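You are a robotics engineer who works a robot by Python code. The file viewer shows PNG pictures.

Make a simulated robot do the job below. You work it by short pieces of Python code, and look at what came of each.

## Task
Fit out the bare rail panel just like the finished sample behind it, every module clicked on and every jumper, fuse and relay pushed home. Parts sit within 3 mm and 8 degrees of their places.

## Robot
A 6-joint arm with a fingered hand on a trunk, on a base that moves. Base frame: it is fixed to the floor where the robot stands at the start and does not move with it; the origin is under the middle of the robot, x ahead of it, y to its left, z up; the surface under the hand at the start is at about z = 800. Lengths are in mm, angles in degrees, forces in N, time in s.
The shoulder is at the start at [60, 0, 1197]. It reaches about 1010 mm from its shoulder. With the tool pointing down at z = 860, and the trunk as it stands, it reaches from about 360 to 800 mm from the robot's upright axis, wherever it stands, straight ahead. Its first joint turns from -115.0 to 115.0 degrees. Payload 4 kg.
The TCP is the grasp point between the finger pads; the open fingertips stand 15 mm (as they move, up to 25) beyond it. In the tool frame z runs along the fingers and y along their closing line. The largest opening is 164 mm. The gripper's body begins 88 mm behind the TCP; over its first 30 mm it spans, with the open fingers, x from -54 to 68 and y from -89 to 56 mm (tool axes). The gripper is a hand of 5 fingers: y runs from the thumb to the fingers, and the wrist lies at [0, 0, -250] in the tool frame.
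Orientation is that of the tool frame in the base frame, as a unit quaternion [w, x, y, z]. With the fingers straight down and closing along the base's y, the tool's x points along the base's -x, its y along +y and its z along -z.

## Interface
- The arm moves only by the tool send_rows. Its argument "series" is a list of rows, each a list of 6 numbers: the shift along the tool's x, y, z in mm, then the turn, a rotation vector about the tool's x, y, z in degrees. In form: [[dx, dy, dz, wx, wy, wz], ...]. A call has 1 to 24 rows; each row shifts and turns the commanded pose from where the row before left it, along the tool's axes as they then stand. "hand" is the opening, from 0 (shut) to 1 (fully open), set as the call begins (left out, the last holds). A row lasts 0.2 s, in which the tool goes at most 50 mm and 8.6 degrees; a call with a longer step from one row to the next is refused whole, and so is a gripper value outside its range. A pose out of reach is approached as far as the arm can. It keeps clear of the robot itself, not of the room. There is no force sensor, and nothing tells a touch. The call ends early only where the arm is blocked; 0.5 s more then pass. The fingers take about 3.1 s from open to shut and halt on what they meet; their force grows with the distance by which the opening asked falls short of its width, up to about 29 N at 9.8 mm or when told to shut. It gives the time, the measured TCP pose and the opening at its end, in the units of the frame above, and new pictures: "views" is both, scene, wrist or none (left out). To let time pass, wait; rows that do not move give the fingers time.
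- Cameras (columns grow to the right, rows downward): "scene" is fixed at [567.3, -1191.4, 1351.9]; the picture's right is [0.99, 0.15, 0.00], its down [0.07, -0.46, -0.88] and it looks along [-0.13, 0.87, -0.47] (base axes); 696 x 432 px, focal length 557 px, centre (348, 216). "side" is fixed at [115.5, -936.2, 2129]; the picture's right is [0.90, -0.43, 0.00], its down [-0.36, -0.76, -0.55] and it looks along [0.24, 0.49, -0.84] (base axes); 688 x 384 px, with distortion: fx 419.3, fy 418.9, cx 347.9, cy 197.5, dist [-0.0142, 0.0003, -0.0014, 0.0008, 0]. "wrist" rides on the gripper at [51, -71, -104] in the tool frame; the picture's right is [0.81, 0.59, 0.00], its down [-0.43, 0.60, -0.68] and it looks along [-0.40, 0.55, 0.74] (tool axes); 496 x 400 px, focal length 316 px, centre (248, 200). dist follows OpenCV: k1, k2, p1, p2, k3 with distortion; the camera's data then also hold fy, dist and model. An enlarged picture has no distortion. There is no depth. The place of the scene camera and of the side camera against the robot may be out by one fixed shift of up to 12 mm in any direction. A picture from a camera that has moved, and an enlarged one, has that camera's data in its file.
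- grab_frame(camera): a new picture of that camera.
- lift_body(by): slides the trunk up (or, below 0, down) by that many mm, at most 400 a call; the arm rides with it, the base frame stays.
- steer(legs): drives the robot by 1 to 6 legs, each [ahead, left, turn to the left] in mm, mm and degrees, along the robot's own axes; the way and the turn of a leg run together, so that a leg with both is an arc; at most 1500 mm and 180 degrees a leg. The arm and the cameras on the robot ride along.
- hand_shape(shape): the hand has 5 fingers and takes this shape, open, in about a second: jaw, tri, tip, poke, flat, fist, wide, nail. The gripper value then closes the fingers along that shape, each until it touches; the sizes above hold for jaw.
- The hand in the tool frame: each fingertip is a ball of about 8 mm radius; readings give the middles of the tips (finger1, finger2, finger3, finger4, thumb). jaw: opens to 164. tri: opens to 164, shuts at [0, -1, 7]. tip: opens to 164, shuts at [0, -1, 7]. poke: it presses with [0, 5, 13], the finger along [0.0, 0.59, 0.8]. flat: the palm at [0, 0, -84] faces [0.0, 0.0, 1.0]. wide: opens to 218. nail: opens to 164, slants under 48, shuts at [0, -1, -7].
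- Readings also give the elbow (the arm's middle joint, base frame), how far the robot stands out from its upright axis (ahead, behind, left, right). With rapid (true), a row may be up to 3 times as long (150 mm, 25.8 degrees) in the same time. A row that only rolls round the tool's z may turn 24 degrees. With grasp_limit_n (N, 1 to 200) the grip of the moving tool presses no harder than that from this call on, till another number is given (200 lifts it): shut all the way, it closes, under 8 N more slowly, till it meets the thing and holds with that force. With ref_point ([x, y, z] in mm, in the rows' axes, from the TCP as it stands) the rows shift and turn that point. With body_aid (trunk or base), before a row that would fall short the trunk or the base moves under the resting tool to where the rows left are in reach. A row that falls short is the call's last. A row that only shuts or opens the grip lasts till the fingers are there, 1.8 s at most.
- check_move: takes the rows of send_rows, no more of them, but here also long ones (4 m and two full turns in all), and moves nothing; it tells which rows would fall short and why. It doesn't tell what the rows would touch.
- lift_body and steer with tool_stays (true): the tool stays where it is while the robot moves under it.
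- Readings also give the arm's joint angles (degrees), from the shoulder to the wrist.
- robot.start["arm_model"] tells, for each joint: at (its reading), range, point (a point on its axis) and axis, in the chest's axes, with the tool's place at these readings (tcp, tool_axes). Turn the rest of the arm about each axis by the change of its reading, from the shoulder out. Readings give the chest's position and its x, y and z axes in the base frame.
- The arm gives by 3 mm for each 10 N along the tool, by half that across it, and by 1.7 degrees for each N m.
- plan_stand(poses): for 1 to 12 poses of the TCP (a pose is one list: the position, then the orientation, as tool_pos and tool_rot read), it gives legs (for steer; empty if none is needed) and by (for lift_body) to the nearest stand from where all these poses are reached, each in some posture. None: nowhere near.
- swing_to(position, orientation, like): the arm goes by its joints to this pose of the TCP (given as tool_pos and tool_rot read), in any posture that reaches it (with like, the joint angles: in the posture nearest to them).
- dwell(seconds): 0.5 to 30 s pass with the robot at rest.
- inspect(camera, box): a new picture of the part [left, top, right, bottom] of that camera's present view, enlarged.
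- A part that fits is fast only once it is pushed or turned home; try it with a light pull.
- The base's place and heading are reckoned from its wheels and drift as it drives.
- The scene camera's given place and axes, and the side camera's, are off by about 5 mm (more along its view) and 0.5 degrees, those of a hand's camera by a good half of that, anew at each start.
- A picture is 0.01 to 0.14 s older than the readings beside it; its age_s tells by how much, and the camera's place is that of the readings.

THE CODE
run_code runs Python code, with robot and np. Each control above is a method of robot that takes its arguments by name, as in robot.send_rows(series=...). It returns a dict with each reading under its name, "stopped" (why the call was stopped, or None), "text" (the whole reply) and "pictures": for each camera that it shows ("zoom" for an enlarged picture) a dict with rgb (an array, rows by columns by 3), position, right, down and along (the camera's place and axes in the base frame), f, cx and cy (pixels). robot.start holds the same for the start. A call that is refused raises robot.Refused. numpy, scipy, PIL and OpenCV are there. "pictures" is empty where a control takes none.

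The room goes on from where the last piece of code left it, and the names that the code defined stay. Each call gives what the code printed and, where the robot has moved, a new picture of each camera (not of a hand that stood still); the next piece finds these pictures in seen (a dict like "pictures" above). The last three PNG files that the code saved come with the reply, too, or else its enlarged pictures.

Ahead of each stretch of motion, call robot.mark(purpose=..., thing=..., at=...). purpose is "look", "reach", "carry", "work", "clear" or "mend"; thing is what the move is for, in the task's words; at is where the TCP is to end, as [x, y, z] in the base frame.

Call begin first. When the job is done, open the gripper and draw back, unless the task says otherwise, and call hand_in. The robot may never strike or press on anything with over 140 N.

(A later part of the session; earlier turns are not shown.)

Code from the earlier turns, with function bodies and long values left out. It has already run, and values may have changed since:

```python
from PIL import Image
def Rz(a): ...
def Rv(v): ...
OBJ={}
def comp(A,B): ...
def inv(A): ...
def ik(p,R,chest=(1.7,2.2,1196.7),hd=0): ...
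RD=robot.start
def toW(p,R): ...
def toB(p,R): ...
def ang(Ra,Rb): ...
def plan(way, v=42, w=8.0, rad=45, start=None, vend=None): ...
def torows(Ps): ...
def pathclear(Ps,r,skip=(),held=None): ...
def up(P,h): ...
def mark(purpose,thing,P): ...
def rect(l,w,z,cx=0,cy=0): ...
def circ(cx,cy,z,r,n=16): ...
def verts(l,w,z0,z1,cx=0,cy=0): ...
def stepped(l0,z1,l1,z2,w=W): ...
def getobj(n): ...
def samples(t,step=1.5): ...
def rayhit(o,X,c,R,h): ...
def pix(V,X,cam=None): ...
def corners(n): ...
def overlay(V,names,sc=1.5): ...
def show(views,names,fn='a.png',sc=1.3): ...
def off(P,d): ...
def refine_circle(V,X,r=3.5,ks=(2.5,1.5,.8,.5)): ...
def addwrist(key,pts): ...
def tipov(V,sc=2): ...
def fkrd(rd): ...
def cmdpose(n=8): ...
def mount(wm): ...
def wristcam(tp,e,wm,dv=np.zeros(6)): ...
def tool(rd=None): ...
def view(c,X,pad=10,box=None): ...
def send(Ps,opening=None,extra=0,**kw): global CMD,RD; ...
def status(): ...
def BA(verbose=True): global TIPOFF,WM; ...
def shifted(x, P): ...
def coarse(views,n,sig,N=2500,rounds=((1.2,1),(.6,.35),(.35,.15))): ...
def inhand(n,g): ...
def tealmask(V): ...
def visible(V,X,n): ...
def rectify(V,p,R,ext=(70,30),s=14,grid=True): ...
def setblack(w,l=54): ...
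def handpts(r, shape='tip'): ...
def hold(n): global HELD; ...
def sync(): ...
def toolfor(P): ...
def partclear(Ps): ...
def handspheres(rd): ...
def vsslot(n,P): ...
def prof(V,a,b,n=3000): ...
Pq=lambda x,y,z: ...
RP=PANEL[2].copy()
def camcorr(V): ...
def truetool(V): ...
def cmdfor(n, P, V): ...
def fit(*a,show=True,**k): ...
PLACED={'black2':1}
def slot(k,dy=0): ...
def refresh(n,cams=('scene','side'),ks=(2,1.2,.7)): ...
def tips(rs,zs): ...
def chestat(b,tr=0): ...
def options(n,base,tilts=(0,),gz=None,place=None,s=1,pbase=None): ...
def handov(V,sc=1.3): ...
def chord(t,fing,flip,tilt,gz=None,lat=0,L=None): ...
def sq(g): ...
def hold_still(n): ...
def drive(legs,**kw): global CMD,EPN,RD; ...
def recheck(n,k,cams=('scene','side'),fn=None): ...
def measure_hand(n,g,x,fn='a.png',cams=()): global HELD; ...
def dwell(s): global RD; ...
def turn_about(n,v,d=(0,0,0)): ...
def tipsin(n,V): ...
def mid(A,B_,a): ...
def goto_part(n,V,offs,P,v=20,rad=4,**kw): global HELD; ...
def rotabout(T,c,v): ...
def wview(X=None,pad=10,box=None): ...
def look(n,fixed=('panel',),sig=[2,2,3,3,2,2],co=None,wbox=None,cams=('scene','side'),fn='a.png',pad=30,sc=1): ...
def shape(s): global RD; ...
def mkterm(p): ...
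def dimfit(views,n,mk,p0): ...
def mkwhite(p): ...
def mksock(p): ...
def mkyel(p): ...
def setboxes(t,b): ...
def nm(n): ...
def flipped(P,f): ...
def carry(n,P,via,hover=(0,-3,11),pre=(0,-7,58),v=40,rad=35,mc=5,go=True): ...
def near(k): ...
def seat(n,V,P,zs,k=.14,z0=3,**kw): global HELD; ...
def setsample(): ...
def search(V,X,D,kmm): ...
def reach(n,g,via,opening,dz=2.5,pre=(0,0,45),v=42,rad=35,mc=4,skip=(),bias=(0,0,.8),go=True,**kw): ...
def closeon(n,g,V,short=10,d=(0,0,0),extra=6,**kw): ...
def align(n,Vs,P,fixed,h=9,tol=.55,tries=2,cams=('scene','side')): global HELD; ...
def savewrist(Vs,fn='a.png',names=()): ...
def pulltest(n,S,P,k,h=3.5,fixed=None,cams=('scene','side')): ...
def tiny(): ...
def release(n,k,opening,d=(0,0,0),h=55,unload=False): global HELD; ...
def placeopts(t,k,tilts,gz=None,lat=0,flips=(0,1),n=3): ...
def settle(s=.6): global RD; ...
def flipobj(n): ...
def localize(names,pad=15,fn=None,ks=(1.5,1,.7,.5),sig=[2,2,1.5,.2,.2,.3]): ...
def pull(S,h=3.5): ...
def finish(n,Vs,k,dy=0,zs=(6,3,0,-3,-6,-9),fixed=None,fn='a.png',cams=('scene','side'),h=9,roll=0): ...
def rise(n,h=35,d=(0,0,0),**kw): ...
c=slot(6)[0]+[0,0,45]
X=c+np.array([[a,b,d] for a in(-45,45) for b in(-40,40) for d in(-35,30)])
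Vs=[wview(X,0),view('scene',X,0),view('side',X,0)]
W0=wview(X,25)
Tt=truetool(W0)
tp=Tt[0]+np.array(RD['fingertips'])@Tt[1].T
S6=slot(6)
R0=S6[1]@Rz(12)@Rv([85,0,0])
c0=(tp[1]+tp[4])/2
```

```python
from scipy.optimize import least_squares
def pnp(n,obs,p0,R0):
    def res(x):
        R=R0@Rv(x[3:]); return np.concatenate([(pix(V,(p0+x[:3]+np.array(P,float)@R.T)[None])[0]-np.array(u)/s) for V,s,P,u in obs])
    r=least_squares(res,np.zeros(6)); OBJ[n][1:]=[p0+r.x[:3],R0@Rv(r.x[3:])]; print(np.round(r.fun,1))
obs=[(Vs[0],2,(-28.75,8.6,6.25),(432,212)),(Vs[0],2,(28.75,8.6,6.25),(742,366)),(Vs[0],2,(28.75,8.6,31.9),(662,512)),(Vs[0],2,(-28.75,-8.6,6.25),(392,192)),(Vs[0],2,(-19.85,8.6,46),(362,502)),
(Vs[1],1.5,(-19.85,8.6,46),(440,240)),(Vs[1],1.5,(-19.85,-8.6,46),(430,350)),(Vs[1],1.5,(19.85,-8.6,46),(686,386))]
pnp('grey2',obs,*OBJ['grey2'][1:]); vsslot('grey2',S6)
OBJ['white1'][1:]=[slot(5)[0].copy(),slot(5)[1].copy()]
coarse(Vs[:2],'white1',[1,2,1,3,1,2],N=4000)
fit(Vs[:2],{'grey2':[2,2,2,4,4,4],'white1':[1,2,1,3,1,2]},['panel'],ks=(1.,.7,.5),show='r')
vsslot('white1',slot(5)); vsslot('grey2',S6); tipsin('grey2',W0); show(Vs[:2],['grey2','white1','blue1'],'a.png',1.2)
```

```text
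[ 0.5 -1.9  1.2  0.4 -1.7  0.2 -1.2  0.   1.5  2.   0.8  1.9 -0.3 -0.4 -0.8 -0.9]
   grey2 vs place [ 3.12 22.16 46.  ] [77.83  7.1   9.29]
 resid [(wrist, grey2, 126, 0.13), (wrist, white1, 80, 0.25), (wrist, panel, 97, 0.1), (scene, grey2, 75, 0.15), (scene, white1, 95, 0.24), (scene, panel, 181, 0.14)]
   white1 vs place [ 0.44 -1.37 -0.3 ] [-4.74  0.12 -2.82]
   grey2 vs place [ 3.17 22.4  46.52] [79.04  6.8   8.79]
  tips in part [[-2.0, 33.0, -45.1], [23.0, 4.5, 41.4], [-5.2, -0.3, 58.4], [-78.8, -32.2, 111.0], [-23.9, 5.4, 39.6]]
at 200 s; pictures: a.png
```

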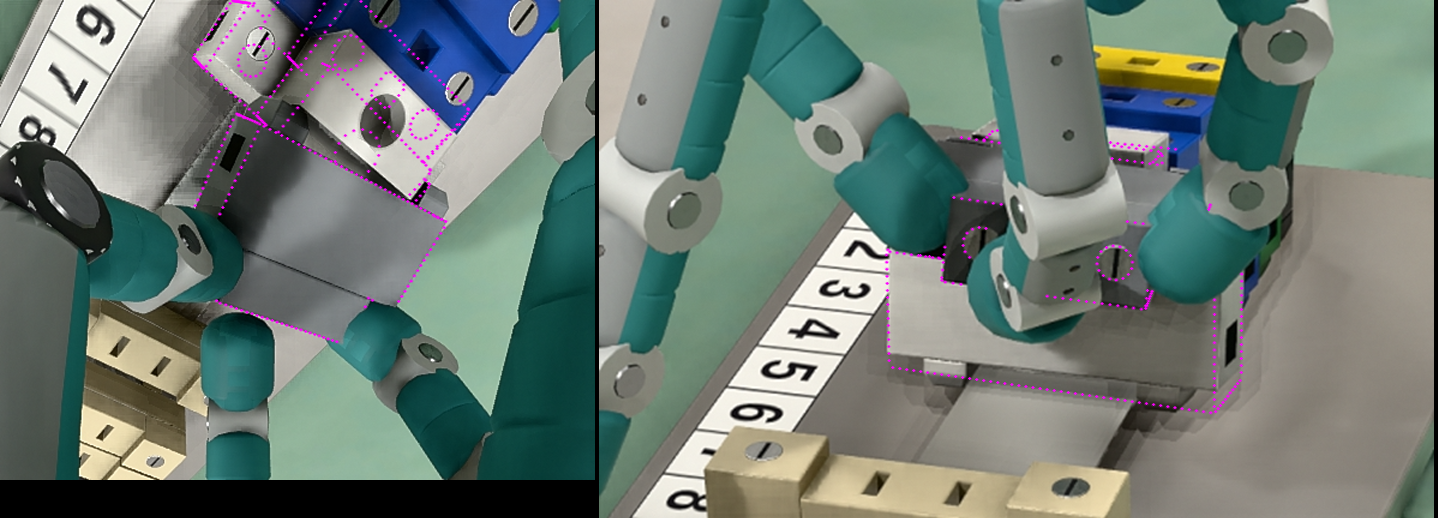

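```python
print('cam in slot6',(W0['cam'][0]-S6[0])@S6[1])
for m in ['black2','earth','blue2','blue1']: vsslot(m,slot(PLACED[m]))
OBJ['white1'][1:]=[slot(5)[0].copy(),slot(5)[1].copy()]
Wf=wview(box=[150,0,496,260]); Wf['cam']=W0['cam']
Xr=np.vstack([corners(m) for m in ['black2','earth','blue2','blue1','white1']]); Sc=view('scene',Xr,15); Sd=view('side',Xr,25)
show([Wf],['white1','blue1','blue2','panel'],'a.png',2); Image.fromarray(Wf['rgb']).resize((992,800),Image.LANCZOS).save('b.png'); show([Sc],['white1','blue1','blue2','earth','black2'],'c.png',1.5)
```

```text
cam in slot6 [-57.57  27.47 175.25]
   black2 vs place [-0.08 -1.19 -0.3 ] [-1.38  0.16 -0.36]
   earth vs place [-0.2  -0.29  0.3 ] [-0.62  1.02 -0.66]
   blue2 vs place [-0.08  0.14  0.02] [ 0.26 -0.06  0.44]
   blue1 vs place [-0.1  -0.47 -0.33] [ 0.54 -0.03  0.56]
at 200 s; pictures: a.png, b.png, c.png
```

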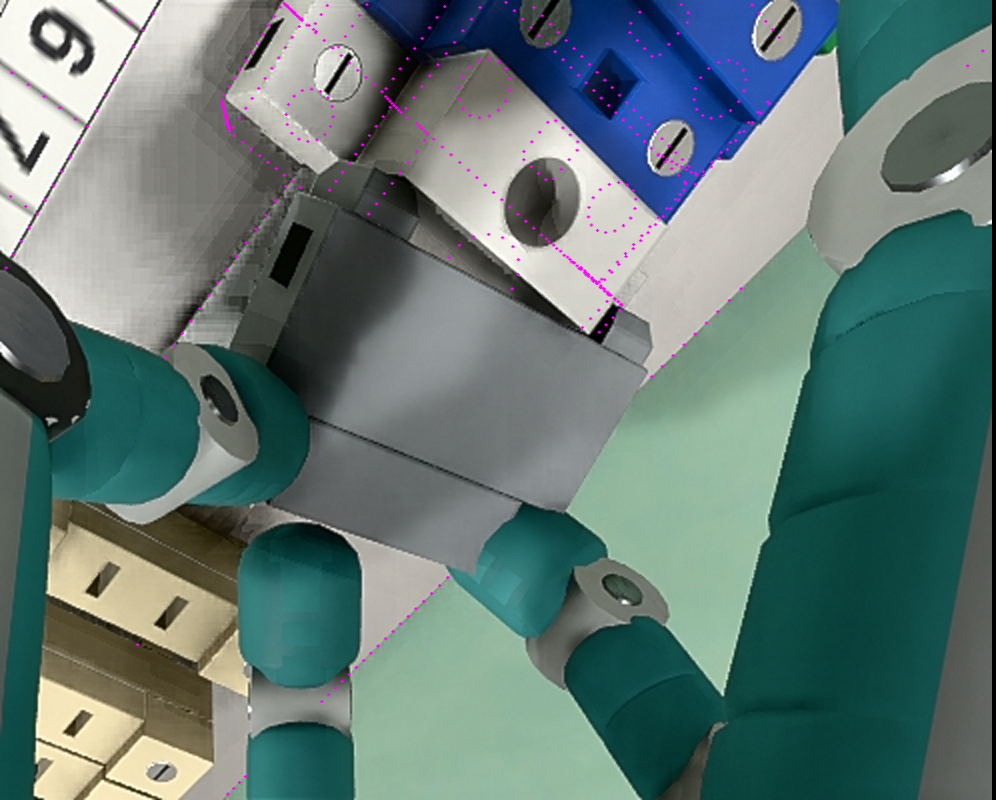

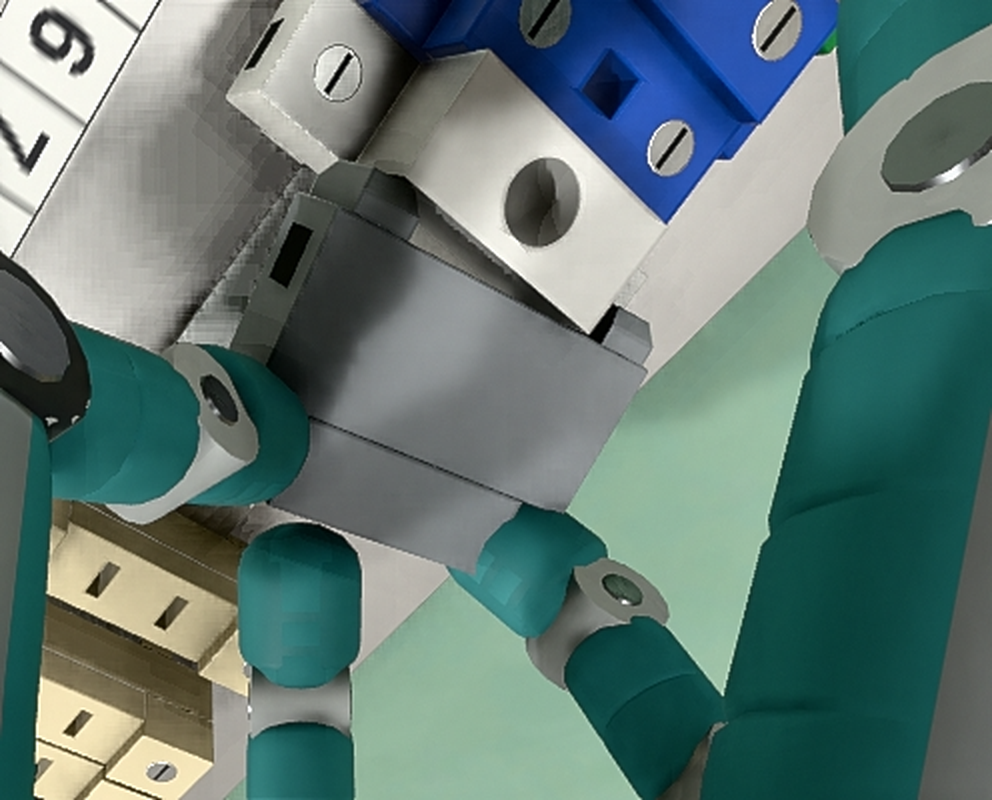

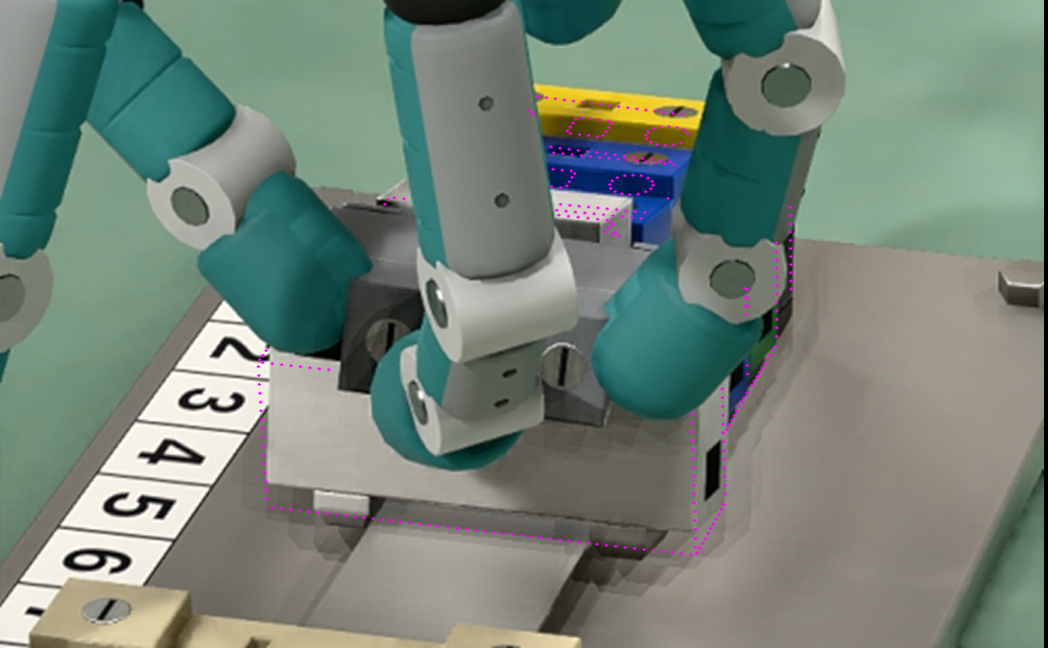

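```python
T=tool(); E=off(T,RP@[0,-28,4]); mark('mend',nm('grey2'),E)
send([T]+[off(T,RP@np.array([0,-28,4])*a) for a in(.12,.3,.5,.7,.88,1)]); settle()
print(RD['fingertips'])
W0=wview(box=[0,0,496,400]); x0=fit([W0],{},['panel','beige3'],camsig=[2,2,2.5,.3,.3,.3],ks=(3.5,3,2,1.2,.7),show='r'); print(camcorr(W0))
Sc=view('scene',np.vstack([Xr,corners('beige3')]),25); show([Sc],['white1','blue1','blue2','earth','black2'],'c.png',1.5); show([W0],['white1','blue1','blue2','panel'],'a.png',2)
```

```text
6 rows; t 202.1 cmd [ 322.34 -331.92  871.52] meas-cmd [-1.24 -0.58 -1.52] [-0.2   0.08 -0.04] w 36.4 tips r [32.57 19.28 18.2 ] z [8.8 2.9 3.4] q [60, 32, 124, 10, 30, -49] trunk 1196.7
[[88.9, -28.3, 5.5], [18.5, 28.7, 9.0], [-10.2, 14.0, 2.3], [-95.4, -31.3, 3.2], [-0.2, -18.2, 3.4]]
 resid [(wrist, panel, 188, 0.17), (wrist, beige3, 115, 0.15)]
[ 1.52 -0.07  0.42 -0.06 -0.22  0.22]
at 203 s; pictures: scene, wrist, side, c.png, a.png
```

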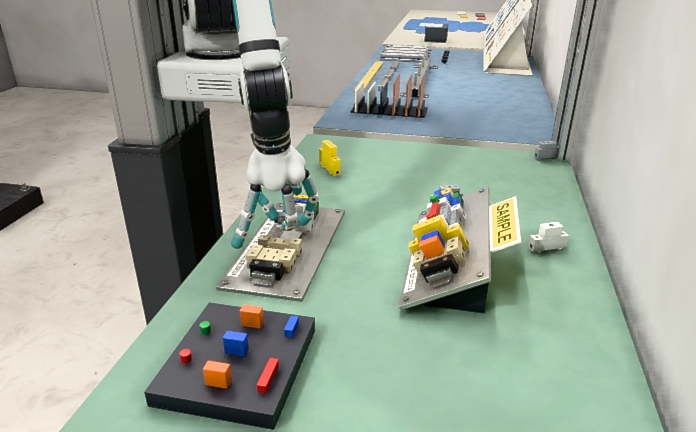

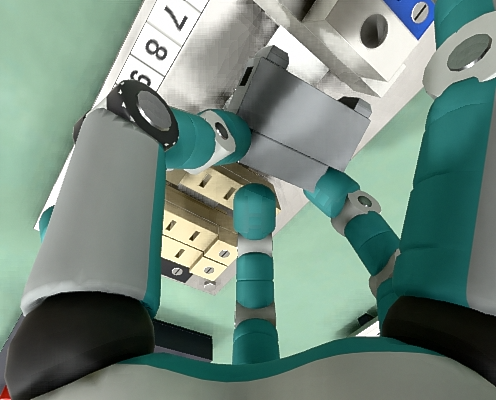

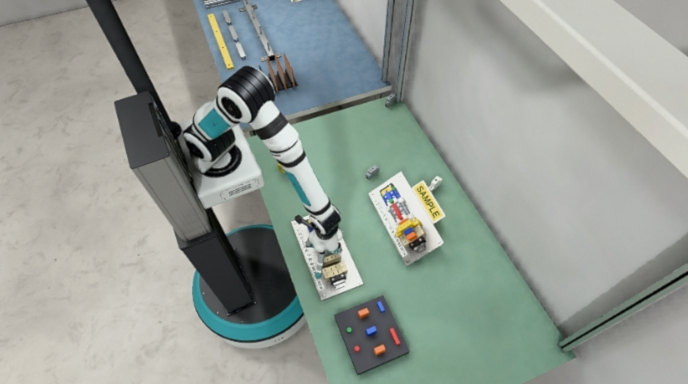

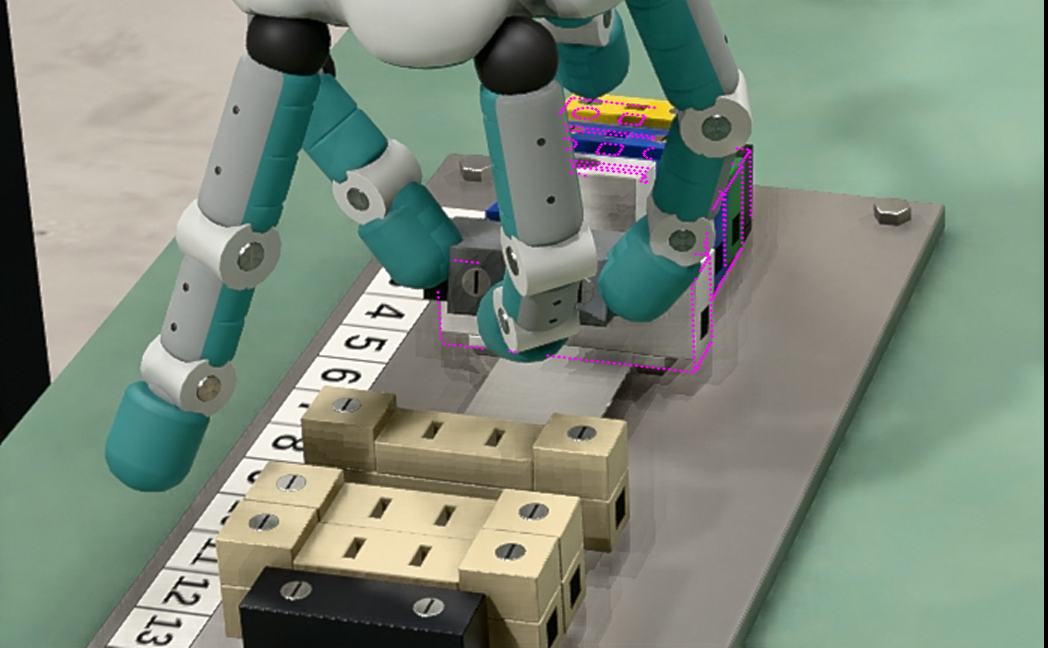

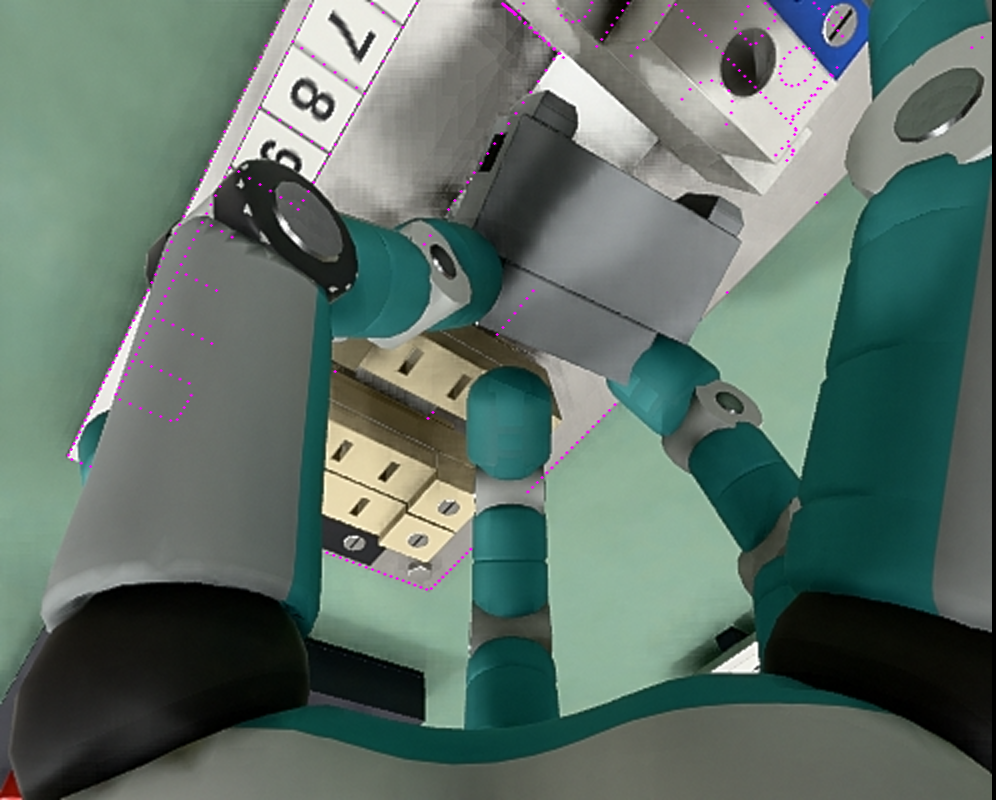

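```python
OBJ['grey2'][1]=OBJ['grey2'][1]+RP@[-1,-18,0]
Wz=wview(box=[200,0,460,230]); Wz['cam']=W0['cam']; Sd=view('side',Xr,25)
coarse([Wz,Sc],'grey2',[3,3,2,6,4,4],N=6000); fit([Wz,Sc],{'grey2':[2,2,2,4,4,4]},['panel'],ks=(1.,.7,.5),show='r'); vsslot('grey2',S6); tipsin('grey2',W0)
Tt=truetool(W0); tp=Tt[0]+np.array(RD['fingertips'])@Tt[1].T; print('tips in slot 6 frame',((tp-S6[0])@S6[1]).round(1))
for m,r in [('white1',-6),('blue1',-6),('blue2',-5),('earth',-4),('black2',-2)]:
    P=slot(PLACED[m]); OBJ[m][1:]=[P[0]+RP@[0,1,1],P[1]@Rv([r,0,0])]
for m in ['white1','blue1','blue2','earth','black2']: coarse([Wz,Sc,Sd],m,[.7,2,1,4,1,1.5],N=3000)
fit([Wz,Sc,Sd],{m:[.7,2,1,3,1,1.5] for m in ['white1','blue1','blue2','earth','black2']},['panel'],ks=(1.,.7,.5),show=False)
for m in ['white1','blue1','blue2','earth','black2']: vsslot(m,slot(PLACED[m]))
show([Wz,Sc],['grey2','white1','blue1','blue2','earth','black2'],'a.png',1.3); show([Sd],['white1','blue1','blue2','earth','black2'],'b.png',1.3)
```

```text
resid [(wrist, grey2, 129, 0.11), (wrist, panel, 50, 0.11), (scene, grey2, 79, 0.2), (scene, panel, 314, 0.29)]
   grey2 vs place [ 0.49  4.77 40.36] [72.56  2.11  7.74]
  tips in part [[0.9, 44.2, -36.2], [24.7, 4.0, 41.4], [-0.8, -0.6, 61.8], [-76.5, -32.7, 112.3], [-26.0, 6.5, 40.5]]
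tips in slot 6 frame [[  -3.9   52.4   71.6]
 [  30.7  -29.8   55.6]
 [   8.3  -53.8   58.3]
 [ -59.4 -121.4   45.6]
 [ -19.7  -35.    59.7]]
   white1 vs place [-0.14 -0.73  1.85] [-11.74   0.07  -0.36]
   blue1 vs place [0.55 0.95 0.82] [-9.15  0.01  0.19]
   blue2 vs place [-0.18  0.96  1.29] [-8.5   0.01  0.44]
   earth vs place [0.93 6.37 1.31] [ 2.57 -0.93 -1.3 ]
   black2 vs place [-0.13 -0.07  0.49] [-3.03  0.75 -0.01]
at 203 s; pictures: a.png, b.png
```

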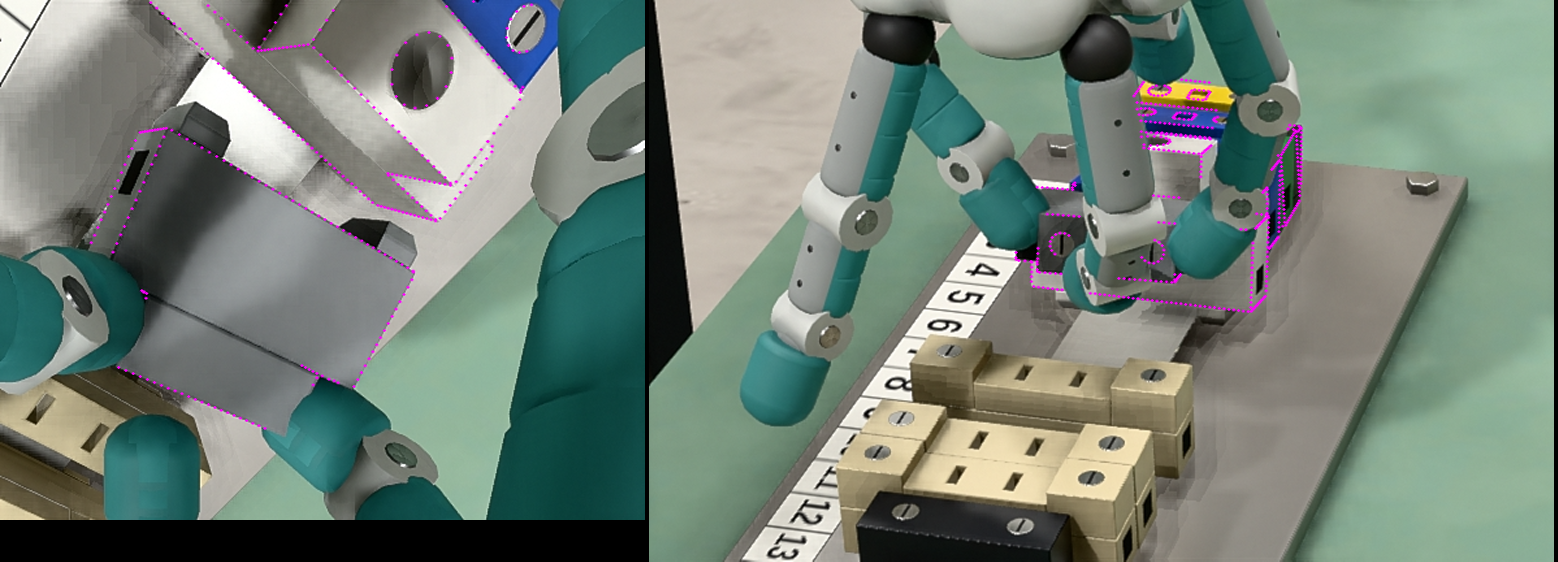

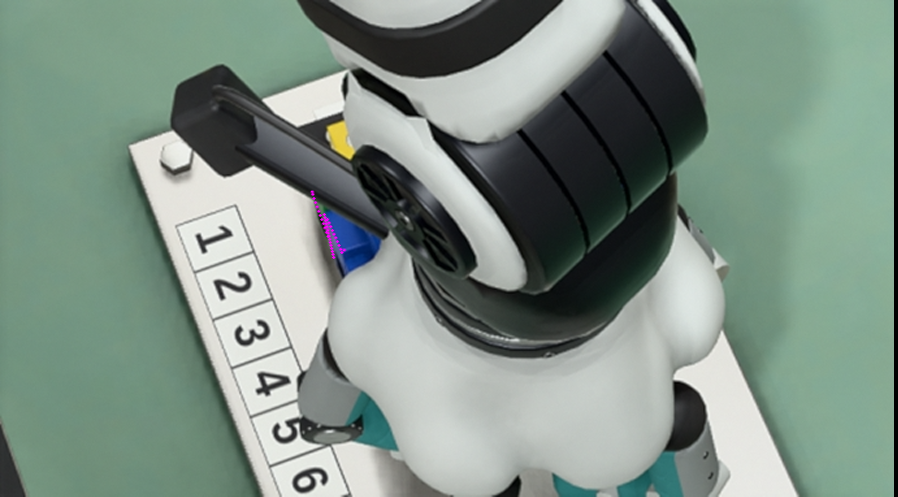

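```python
P=slot(2); OBJ['earth'][1:]=[P[0]+RP@[0,1.2,1],P[1]@Rv([-7,0,0])]
HELD=('grey2',comp(inv(truetool(W0)),OBJ['grey2'][1:]))
T=tool(); Ps=[T,off(T,RP@[-10,0,0]),off(T,RP@[-24,0,-4]),off(T,RP@[-32,0,-12]),off(T,RP@[-33,0,-18])]
print(pathclear(Ps,RD['fingertips'],['grey2']),partclear([T,T]+Ps))
send_ok=pathclear(Ps,RD['fingertips'],['grey2'])[0][0]>1
if send_ok:
    mark('mend',nm('grey2'),Ps[-1]); send(Ps); settle(); OBJ['grey2'][1]=OBJ['grey2'][1]+RP@[-33,0,-18]
    Vs=look('grey2',fixed=('panel','white1','beige3'),co=[2,2,2,3,2,2]); vsslot('grey2',S6); tipsin('grey2',Vs[0])
    def inw(pts,n='grey2',m='white1'):
        p,R=comp(inv(OBJ[m][1:]),OBJ[n][1:]); return (p+np.array(pts,float)@R.T).round(1)
    print(inw([[18,7.5,0],[26,7.5,0],[26,-7.5,0],[28.7,8.6,6.25]]))
```

```text
[(0.8, 'beige3', 'f3t', 4), (9.6, 'blue2', 'f1', 4), (11.3, 'blue1', 'f1', 4), (13.7, 'white1', 'f1', 2)] [(3.7, 'white1', 6), (8.6, 'rail', 6), (16.0, 'panel', 6), (20.5, 'beige3', 5)]
at 203 s; pictures: none, as the robot has not moved
```

```python
T=tool(); D=np.array([-32,1.2,-16.3]); Ps=[T,off(T,RP@[-10,0,0]),off(T,RP@[-24,0.5,-4]),off(T,RP@[-31,1,-11]),off(T,RP@D)]
print(pathclear(Ps,RD['fingertips'],['grey2']),partclear([T,T]+Ps))
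assert pathclear(Ps,RD['fingertips'],['grey2'])[0][0]>1.5
mark('mend',nm('grey2'),Ps[-1]); send(Ps); settle(); OBJ['grey2'][1]=OBJ['grey2'][1]+RP@D
Vs=look('grey2',fixed=('panel','white1','beige3'),co=[2,2,2,3,2,2]); vsslot('grey2',S6); tipsin('grey2',Vs[0])
def inw(pts,n='grey2',m='white1'):
    p,R=comp(inv(OBJ[m][1:]),OBJ[n][1:]); return (p+np.array(pts,float)@R.T).round(1)
print(inw([[18,7.5,0],[26,7.5,0],[26,-7.5,0],[28.7,8.6,6.25]])); Image.fromarray(Vs[1]['rgb']).resize((992,800),Image.LANCZOS).save('b.png')
```

```text
[(2.8, 'beige3', 'f3t', 4), (9.3, 'blue2', 'f1', 4), (11.4, 'blue1', 'f1', 4), (13.8, 'white1', 'f1', 2)] [(2.8, 'white1', 6), (10.3, 'rail', 6), (17.7, 'panel', 6), (21.3, 'blue1', 6)]
4 rows; t 204.0 cmd [ 290.47 -328.79  855.22] meas-cmd [-0.07  0.09 -0.92] [ 0.03 -0.05  0.01] w 34.6 tips r [31.95 18.73 19.9 ] z [9.5 4.1 3.5] q [63, 33, 127, 11, 27, -53] trunk 1196.7
  fit [('wr', 'gre', 125, 0.11), ('wr', 'pan', 114, 0.14), ('wr', 'gre', 135, 0.1), ('wr', 'pan', 42, 0.12), ('sc', 'gre', 74, 0.14), ('sc', 'pan', 65, 0.1), ('si', 'pan', 41, 0.12)] true-cmd [ 1.52  1.58  0.17 -0.06 -0.16  0.16]
   grey2 vs place [-31.44   7.83  21.94] [70.9  -1.49  5.19]
  tips in part [[0.1, 49.8, -37.3], [24.2, 4.2, 41.1], [4.5, -5.3, 63.4], [-73.6, -30.8, 120.7], [-25.7, 7.7, 41.1]]
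[[-13.8 -11.   25.9]
 [ -5.8 -10.3  26.3]
 [ -5.  -12.1  11.5]
 [ -2.7 -16.1  28.3]]
at 205 s; pictures: scene, wrist, side, a.png, b.png
```

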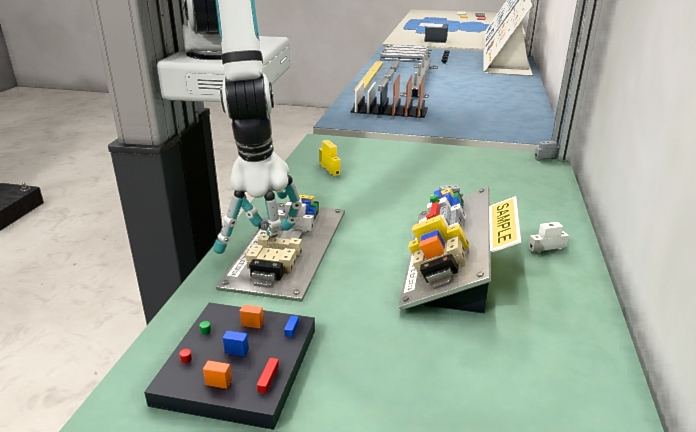

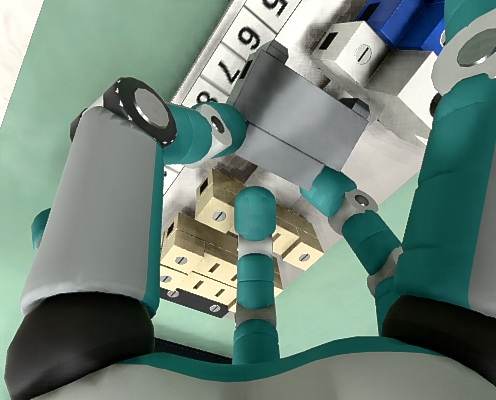

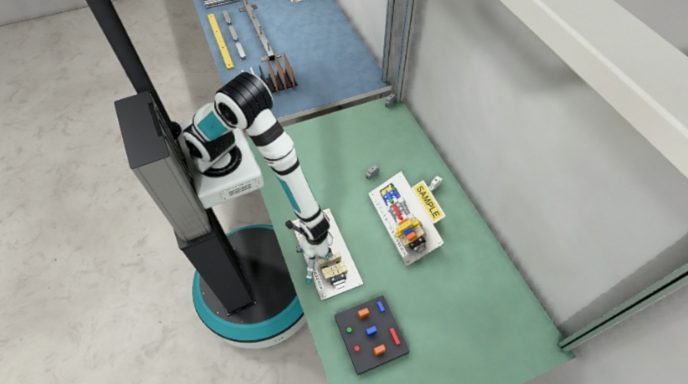

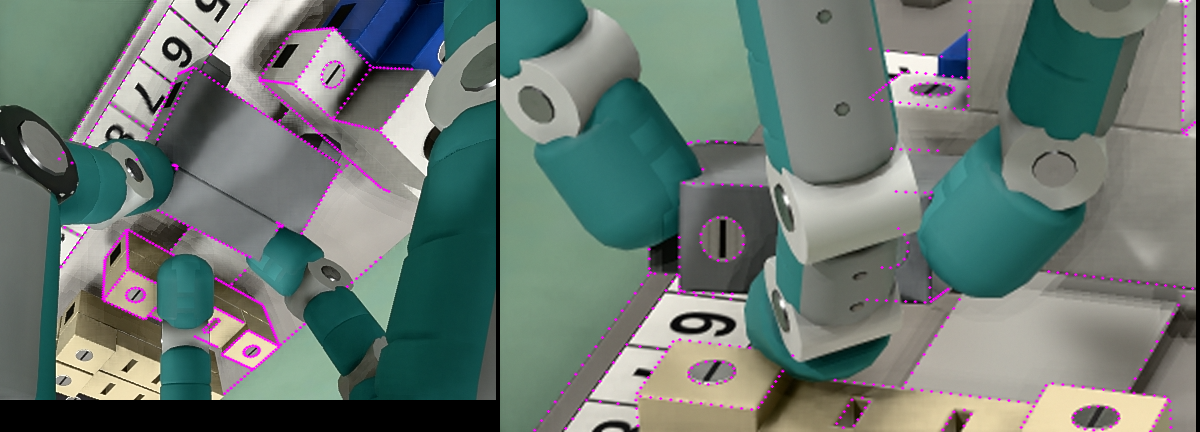

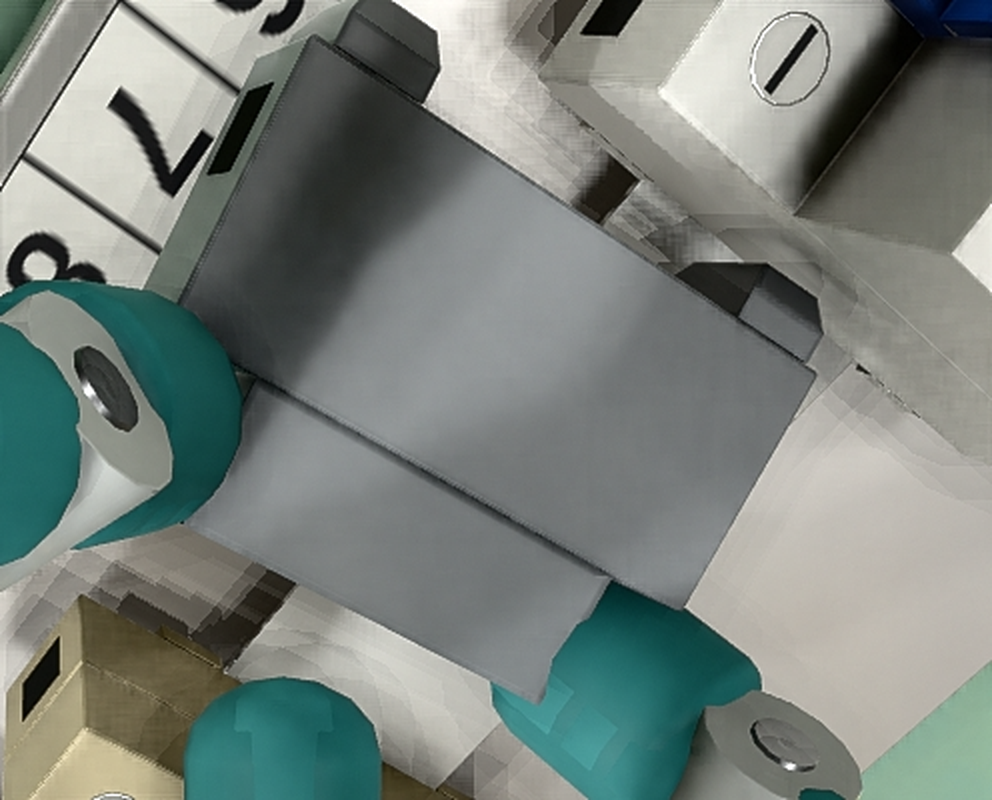

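```python
def arcpts(T,a0,a1,n,pre,L=41.4):
    out=[]
    for a in np.linspace(a0,a1,n+1)[1:]:
        d=np.array([0,L*(np.sin(np.radians(a0))-np.sin(np.radians(a)))+pre,L*(np.cos(np.radians(a))-np.cos(np.radians(a0)))]); out.append(off(T,RP@d))
    return out
T=tool(); Ps=[T,off(T,RP@[0,3.2,-.3])]+arcpts(T,75.6,50,3,3.2); mark('mend',nm('grey2'),Ps[-1]); send(Ps)
t_,p_,R_=OBJ['grey2']; OBJ['grey2'][1]=p_+(Ps[-1][0]-T[0])-RP@[0,1.5,0]; turn_about('grey2',[-25,0,0])
Vs=look('grey2',fixed=('panel','beige3'),co=[2,3,3,8,3,3]); vsslot('grey2',S6); tipsin('grey2',Vs[0]); print(inw([[26,7.5,0],[28.7,8.6,6.25]]))
```

```text
4 rows; t 205.9 cmd [ 291.17 -317.23  871.53] meas-cmd [0.63 0.53 1.27] [-0.2   0.06  0.12] w 33.3 tips r [29.22 22.65 23.9 ] z [8.  6.3 6.5] q [62, 29, 129, 10, 28, -52] trunk 1196.7
  fit [('wr', 'gre', 206, 0.12), ('wr', 'pan', 130, 0.13), ('wr', 'gre', 207, 0.09), ('wr', 'pan', 50, 0.05), ('sc', 'gre', 148, 0.13), ('sc', 'pan', 76, 0.12), ('si', 'pan', 41, 0.08)] true-cmd [ 2.11  0.8   1.39 -0.03 -0.16  0.13]
   grey2 vs place [-30.46   8.02  23.54] [45.15 -1.82  3.21]
  tips in part [[-0.5, 88.7, -8.5], [24.7, 3.8, 42.8], [8.8, -14.9, 58.8], [-71.4, -62.9, 104.6], [-26.4, 6.8, 43.0]]
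[[ -4.9  -8.2  26.7]
 [ -2.1 -12.6  31.2]]
at 206 s; pictures: scene, wrist, side, a.png
```

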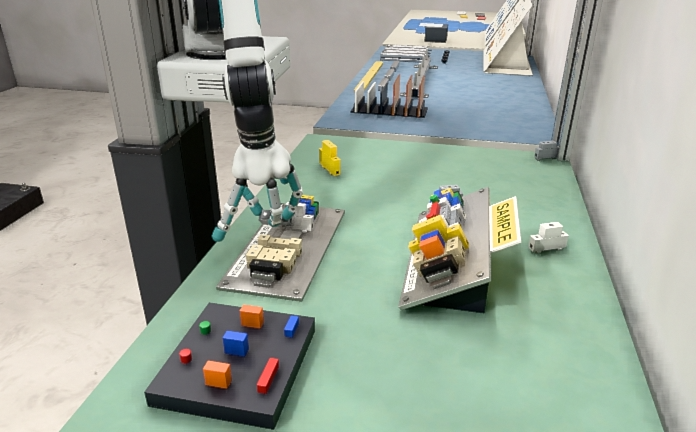

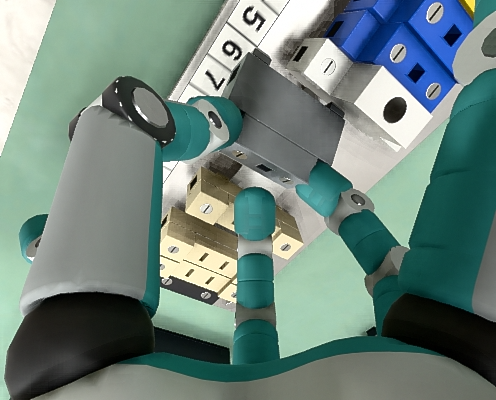

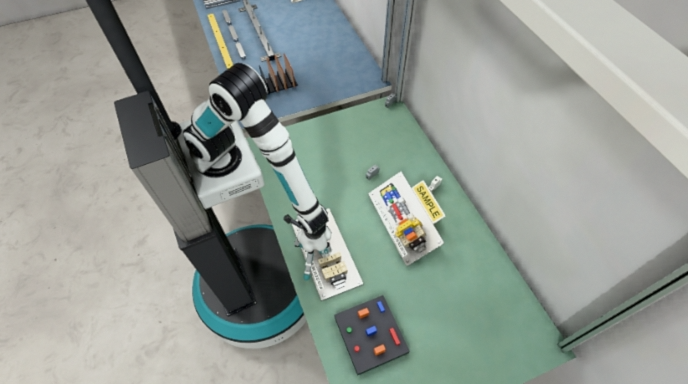

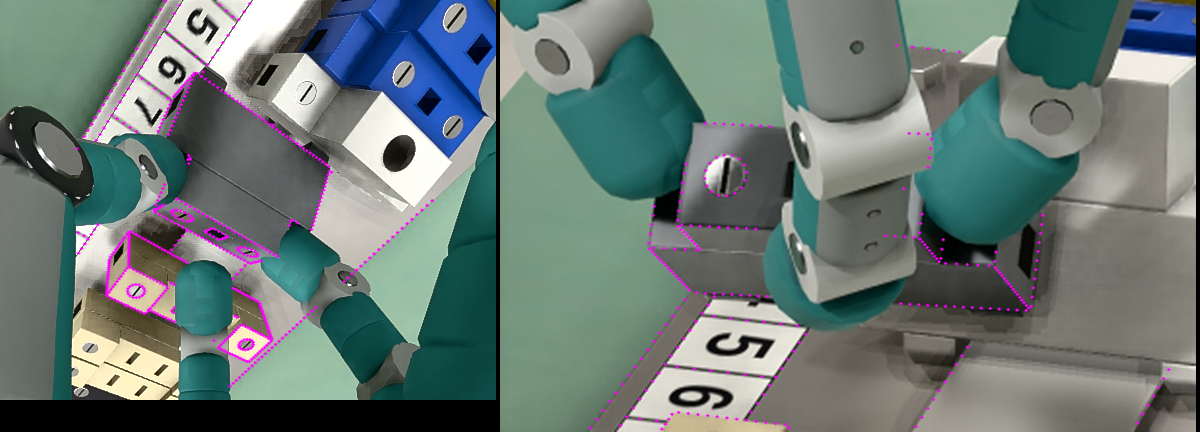

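```python
T=tool(); Ps=[T]+arcpts(T,50,5.5,5,0,L=42.5); mark('mend',nm('grey2'),Ps[-1]); send(Ps)
t_,p_,R_=OBJ['grey2']; OBJ['grey2'][1]=p_+(Ps[-1][0]-T[0]); turn_about('grey2',[-44,0,0],d=(0,0,0)); OBJ['grey2'][1]+=RP@[0,-1.5,3.5]
Vs=look('grey2',fixed=('panel','beige3'),co=[2,3,3,8,3,3]); vsslot('grey2',S6); tipsin('grey2',Vs[0]); print(inw([[26,7.5,0],[28.7,8.6,6.25]]))
```

```text
5 rows; t 207.4 cmd [ 292.89 -288.79  886.52] meas-cmd [-0.29  0.89 -0.32] [-0.13 -0.02  0.02] w 35.9 tips r [30.34 21.36 22.3 ] z [7.3 4.9 5.7] q [60, 25, 134, 11, 27, -50] trunk 1196.7
  fit [('wr', 'gre', 168, 0.14), ('wr', 'pan', 156, 0.1), ('wr', 'gre', 167, 0.08), ('wr', 'pan', 36, 0.04), ('sc', 'gre', 188, 0.12), ('sc', 'pan', 58, 0.11), ('si', 'pan', 60, 0.18)] true-cmd [ 0.72  1.6   1.17  0.   -0.19  0.18]
   grey2 vs place [-30.93   3.67  29.73] [-2.59  1.2   4.19]
  tips in part [[0.0, 99.3, 70.7], [24.6, 4.4, 43.9], [6.4, -20.0, 40.5], [-70.2, -84.4, 29.5], [-25.9, 5.7, 43.4]]
[[-5.4 -9.7 25.6]
 [-2.7 -9.3 31.9]]
at 207 s; pictures: scene, wrist, side, a.png
```

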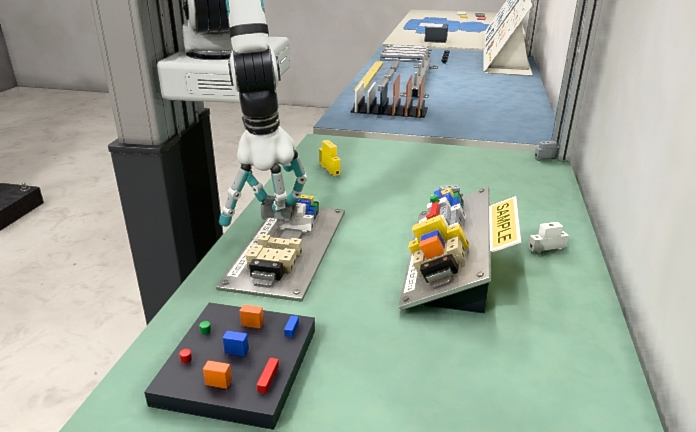

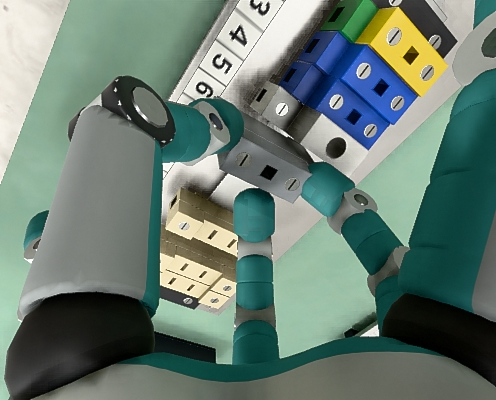

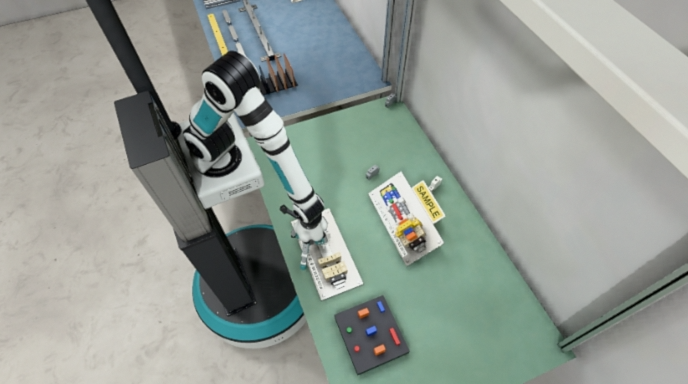

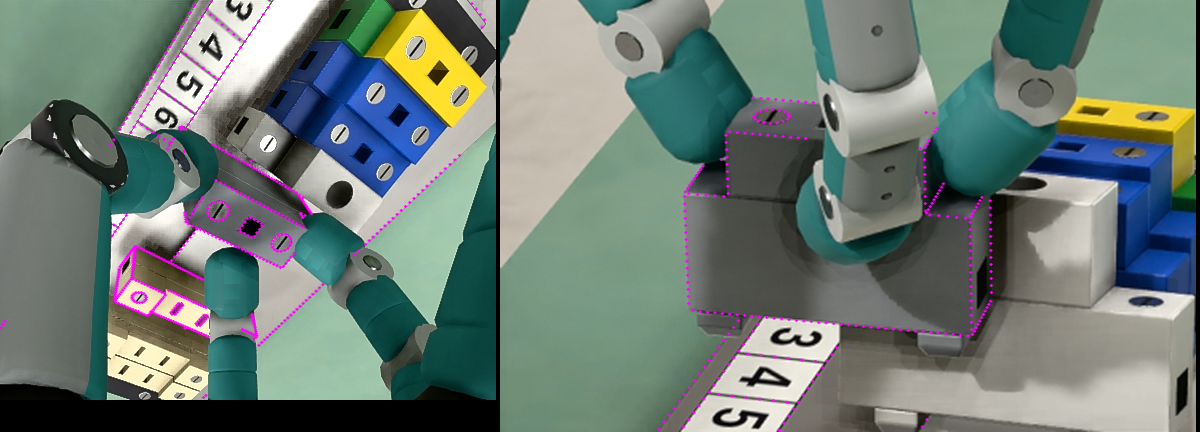

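```python
ROW=['white1','blue1','blue2','earth','black2']
Wr=wview(box=[250,0,496,200]); Wr['cam']=Vs[0]['cam']; Sc=view('scene',Xr,15)
for m in ROW: coarse([Wr,Sc],m,[.7,1.5,1,2.5,1,1.5],N=3000)
fit([Wr,Sc],{m:[.7,2,1,3,1,1.5] for m in ROW},['panel'],ks=(1.,.7,.5),show='r')
for m in ROW: vsslot(m,slot(PLACED[m]))
show([Wr,Sc],ROW,'b.png',1.3)
S=cmdfor('grey2',S6,Vs[0]); HELD=('grey2',comp(inv(S),S6)); T=tool()
Ps=plan([(T[0]+RP@[0,-6,0],mid(T,S,.3)),off(S,RP@[-6,-3,26]),off(S,RP@[0,-2,12])],v=16,rad=6)
print(len(Ps),pathclear(Ps,RD['fingertips'],['grey2']),partclear([T]+Ps))
```

```text
resid [(wrist, white1, 205, 0.07), (wrist, blue1, 175, 0.16), (wrist, blue2, 212, 0.08), (wrist, earth, 173, 0.13), (wrist, black2, 30, 0.13), (wrist, panel, 45, 0.14), (scene, white1, 223, 0.14), (scene, blue1, 90, 0.16), (scene, blue2, 143, 0.15), (scene, earth, 142, 0.13), (scene, black2, 34, 0.14), (scene, panel, 135, 0.18)]
   white1 vs place [-0.2  -0.84  1.89] [-11.51   0.25  -0.24]
   blue1 vs place [-0.08 -0.72  1.81] [-10.78   0.26  -0.42]
   blue2 vs place [-0.16 -0.92  1.81] [-10.46   0.29  -0.22]
   earth vs place [-0.33 -1.04  1.52] [-10.03   0.59   0.07]
   black2 vs place [-0.42 -0.7   1.17] [-7.39  1.56  1.21]
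6 [(8.3, 'white1', 'f2t', 5), (24.2, 'beige3', 'f4', 5), (24.5, 'blue1', 'f2t', 5)] [(5.0, 'white1', 6), (6.2, 'rail', 6), (13.4, 'panel', 6), (21.4, 'table', 6)]
at 207 s; pictures: b.png
```

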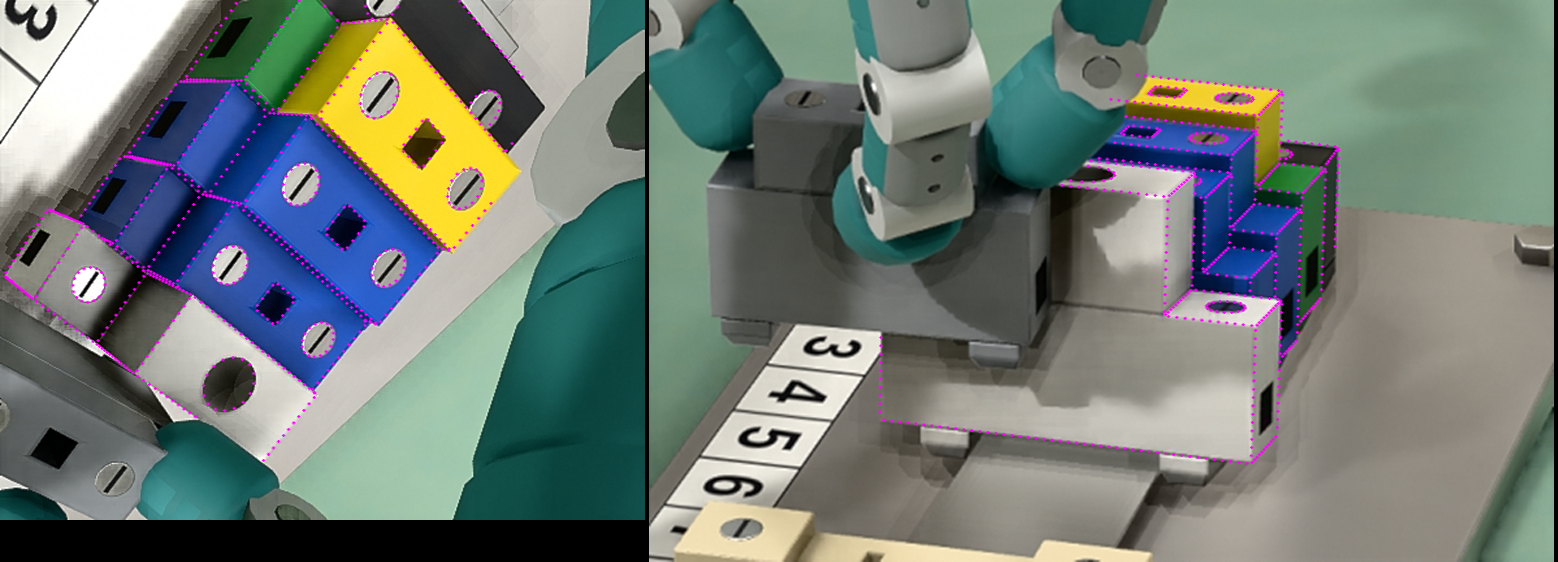

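```python
mark('carry',nm('grey2'),S); send(Ps); settle(); OBJ['grey2'][1:]=off(S6,RP@[0,-2,12])
Vs=look('grey2',fixed=('panel','white1','blue1'),co=[2,2,2,4,2,2]); vsslot('grey2',S6); tipsin('grey2',Vs[0])
```

```text
5 rows; t 208.9 cmd [ 322.07 -298.24  868.5 ] meas-cmd [0.73 0.84 0.2 ] [0.24 0.05 0.08] w 34.3 tips r [28.04 23.03 24.1 ] z [7.5 6.9 5.9] q [59, 30, 128, 17, 29, -50] trunk 1196.7
  fit [('wr', 'gre', 184, 0.12), ('wr', 'pan', 137, 0.1), ('wr', 'gre', 183, 0.07), ('wr', 'pan', 28, 0.03), ('sc', 'gre', 178, 0.13), ('sc', 'pan', 146, 0.09), ('si', 'pan', 125, 0.07)] true-cmd [ 2.06  1.69  1.63 -0.44 -0.01 -0.17]
   grey2 vs place [ 0.53  1.82 11.62] [4.31 0.04 0.07]
  tips in part [[1.7, 101.5, 64.1], [22.9, 4.0, 44.1], [8.4, -21.5, 41.0], [-72.1, -84.8, 39.1], [-26.9, 6.1, 43.6]]
at 210 s; pictures: scene, wrist, side, a.png
```

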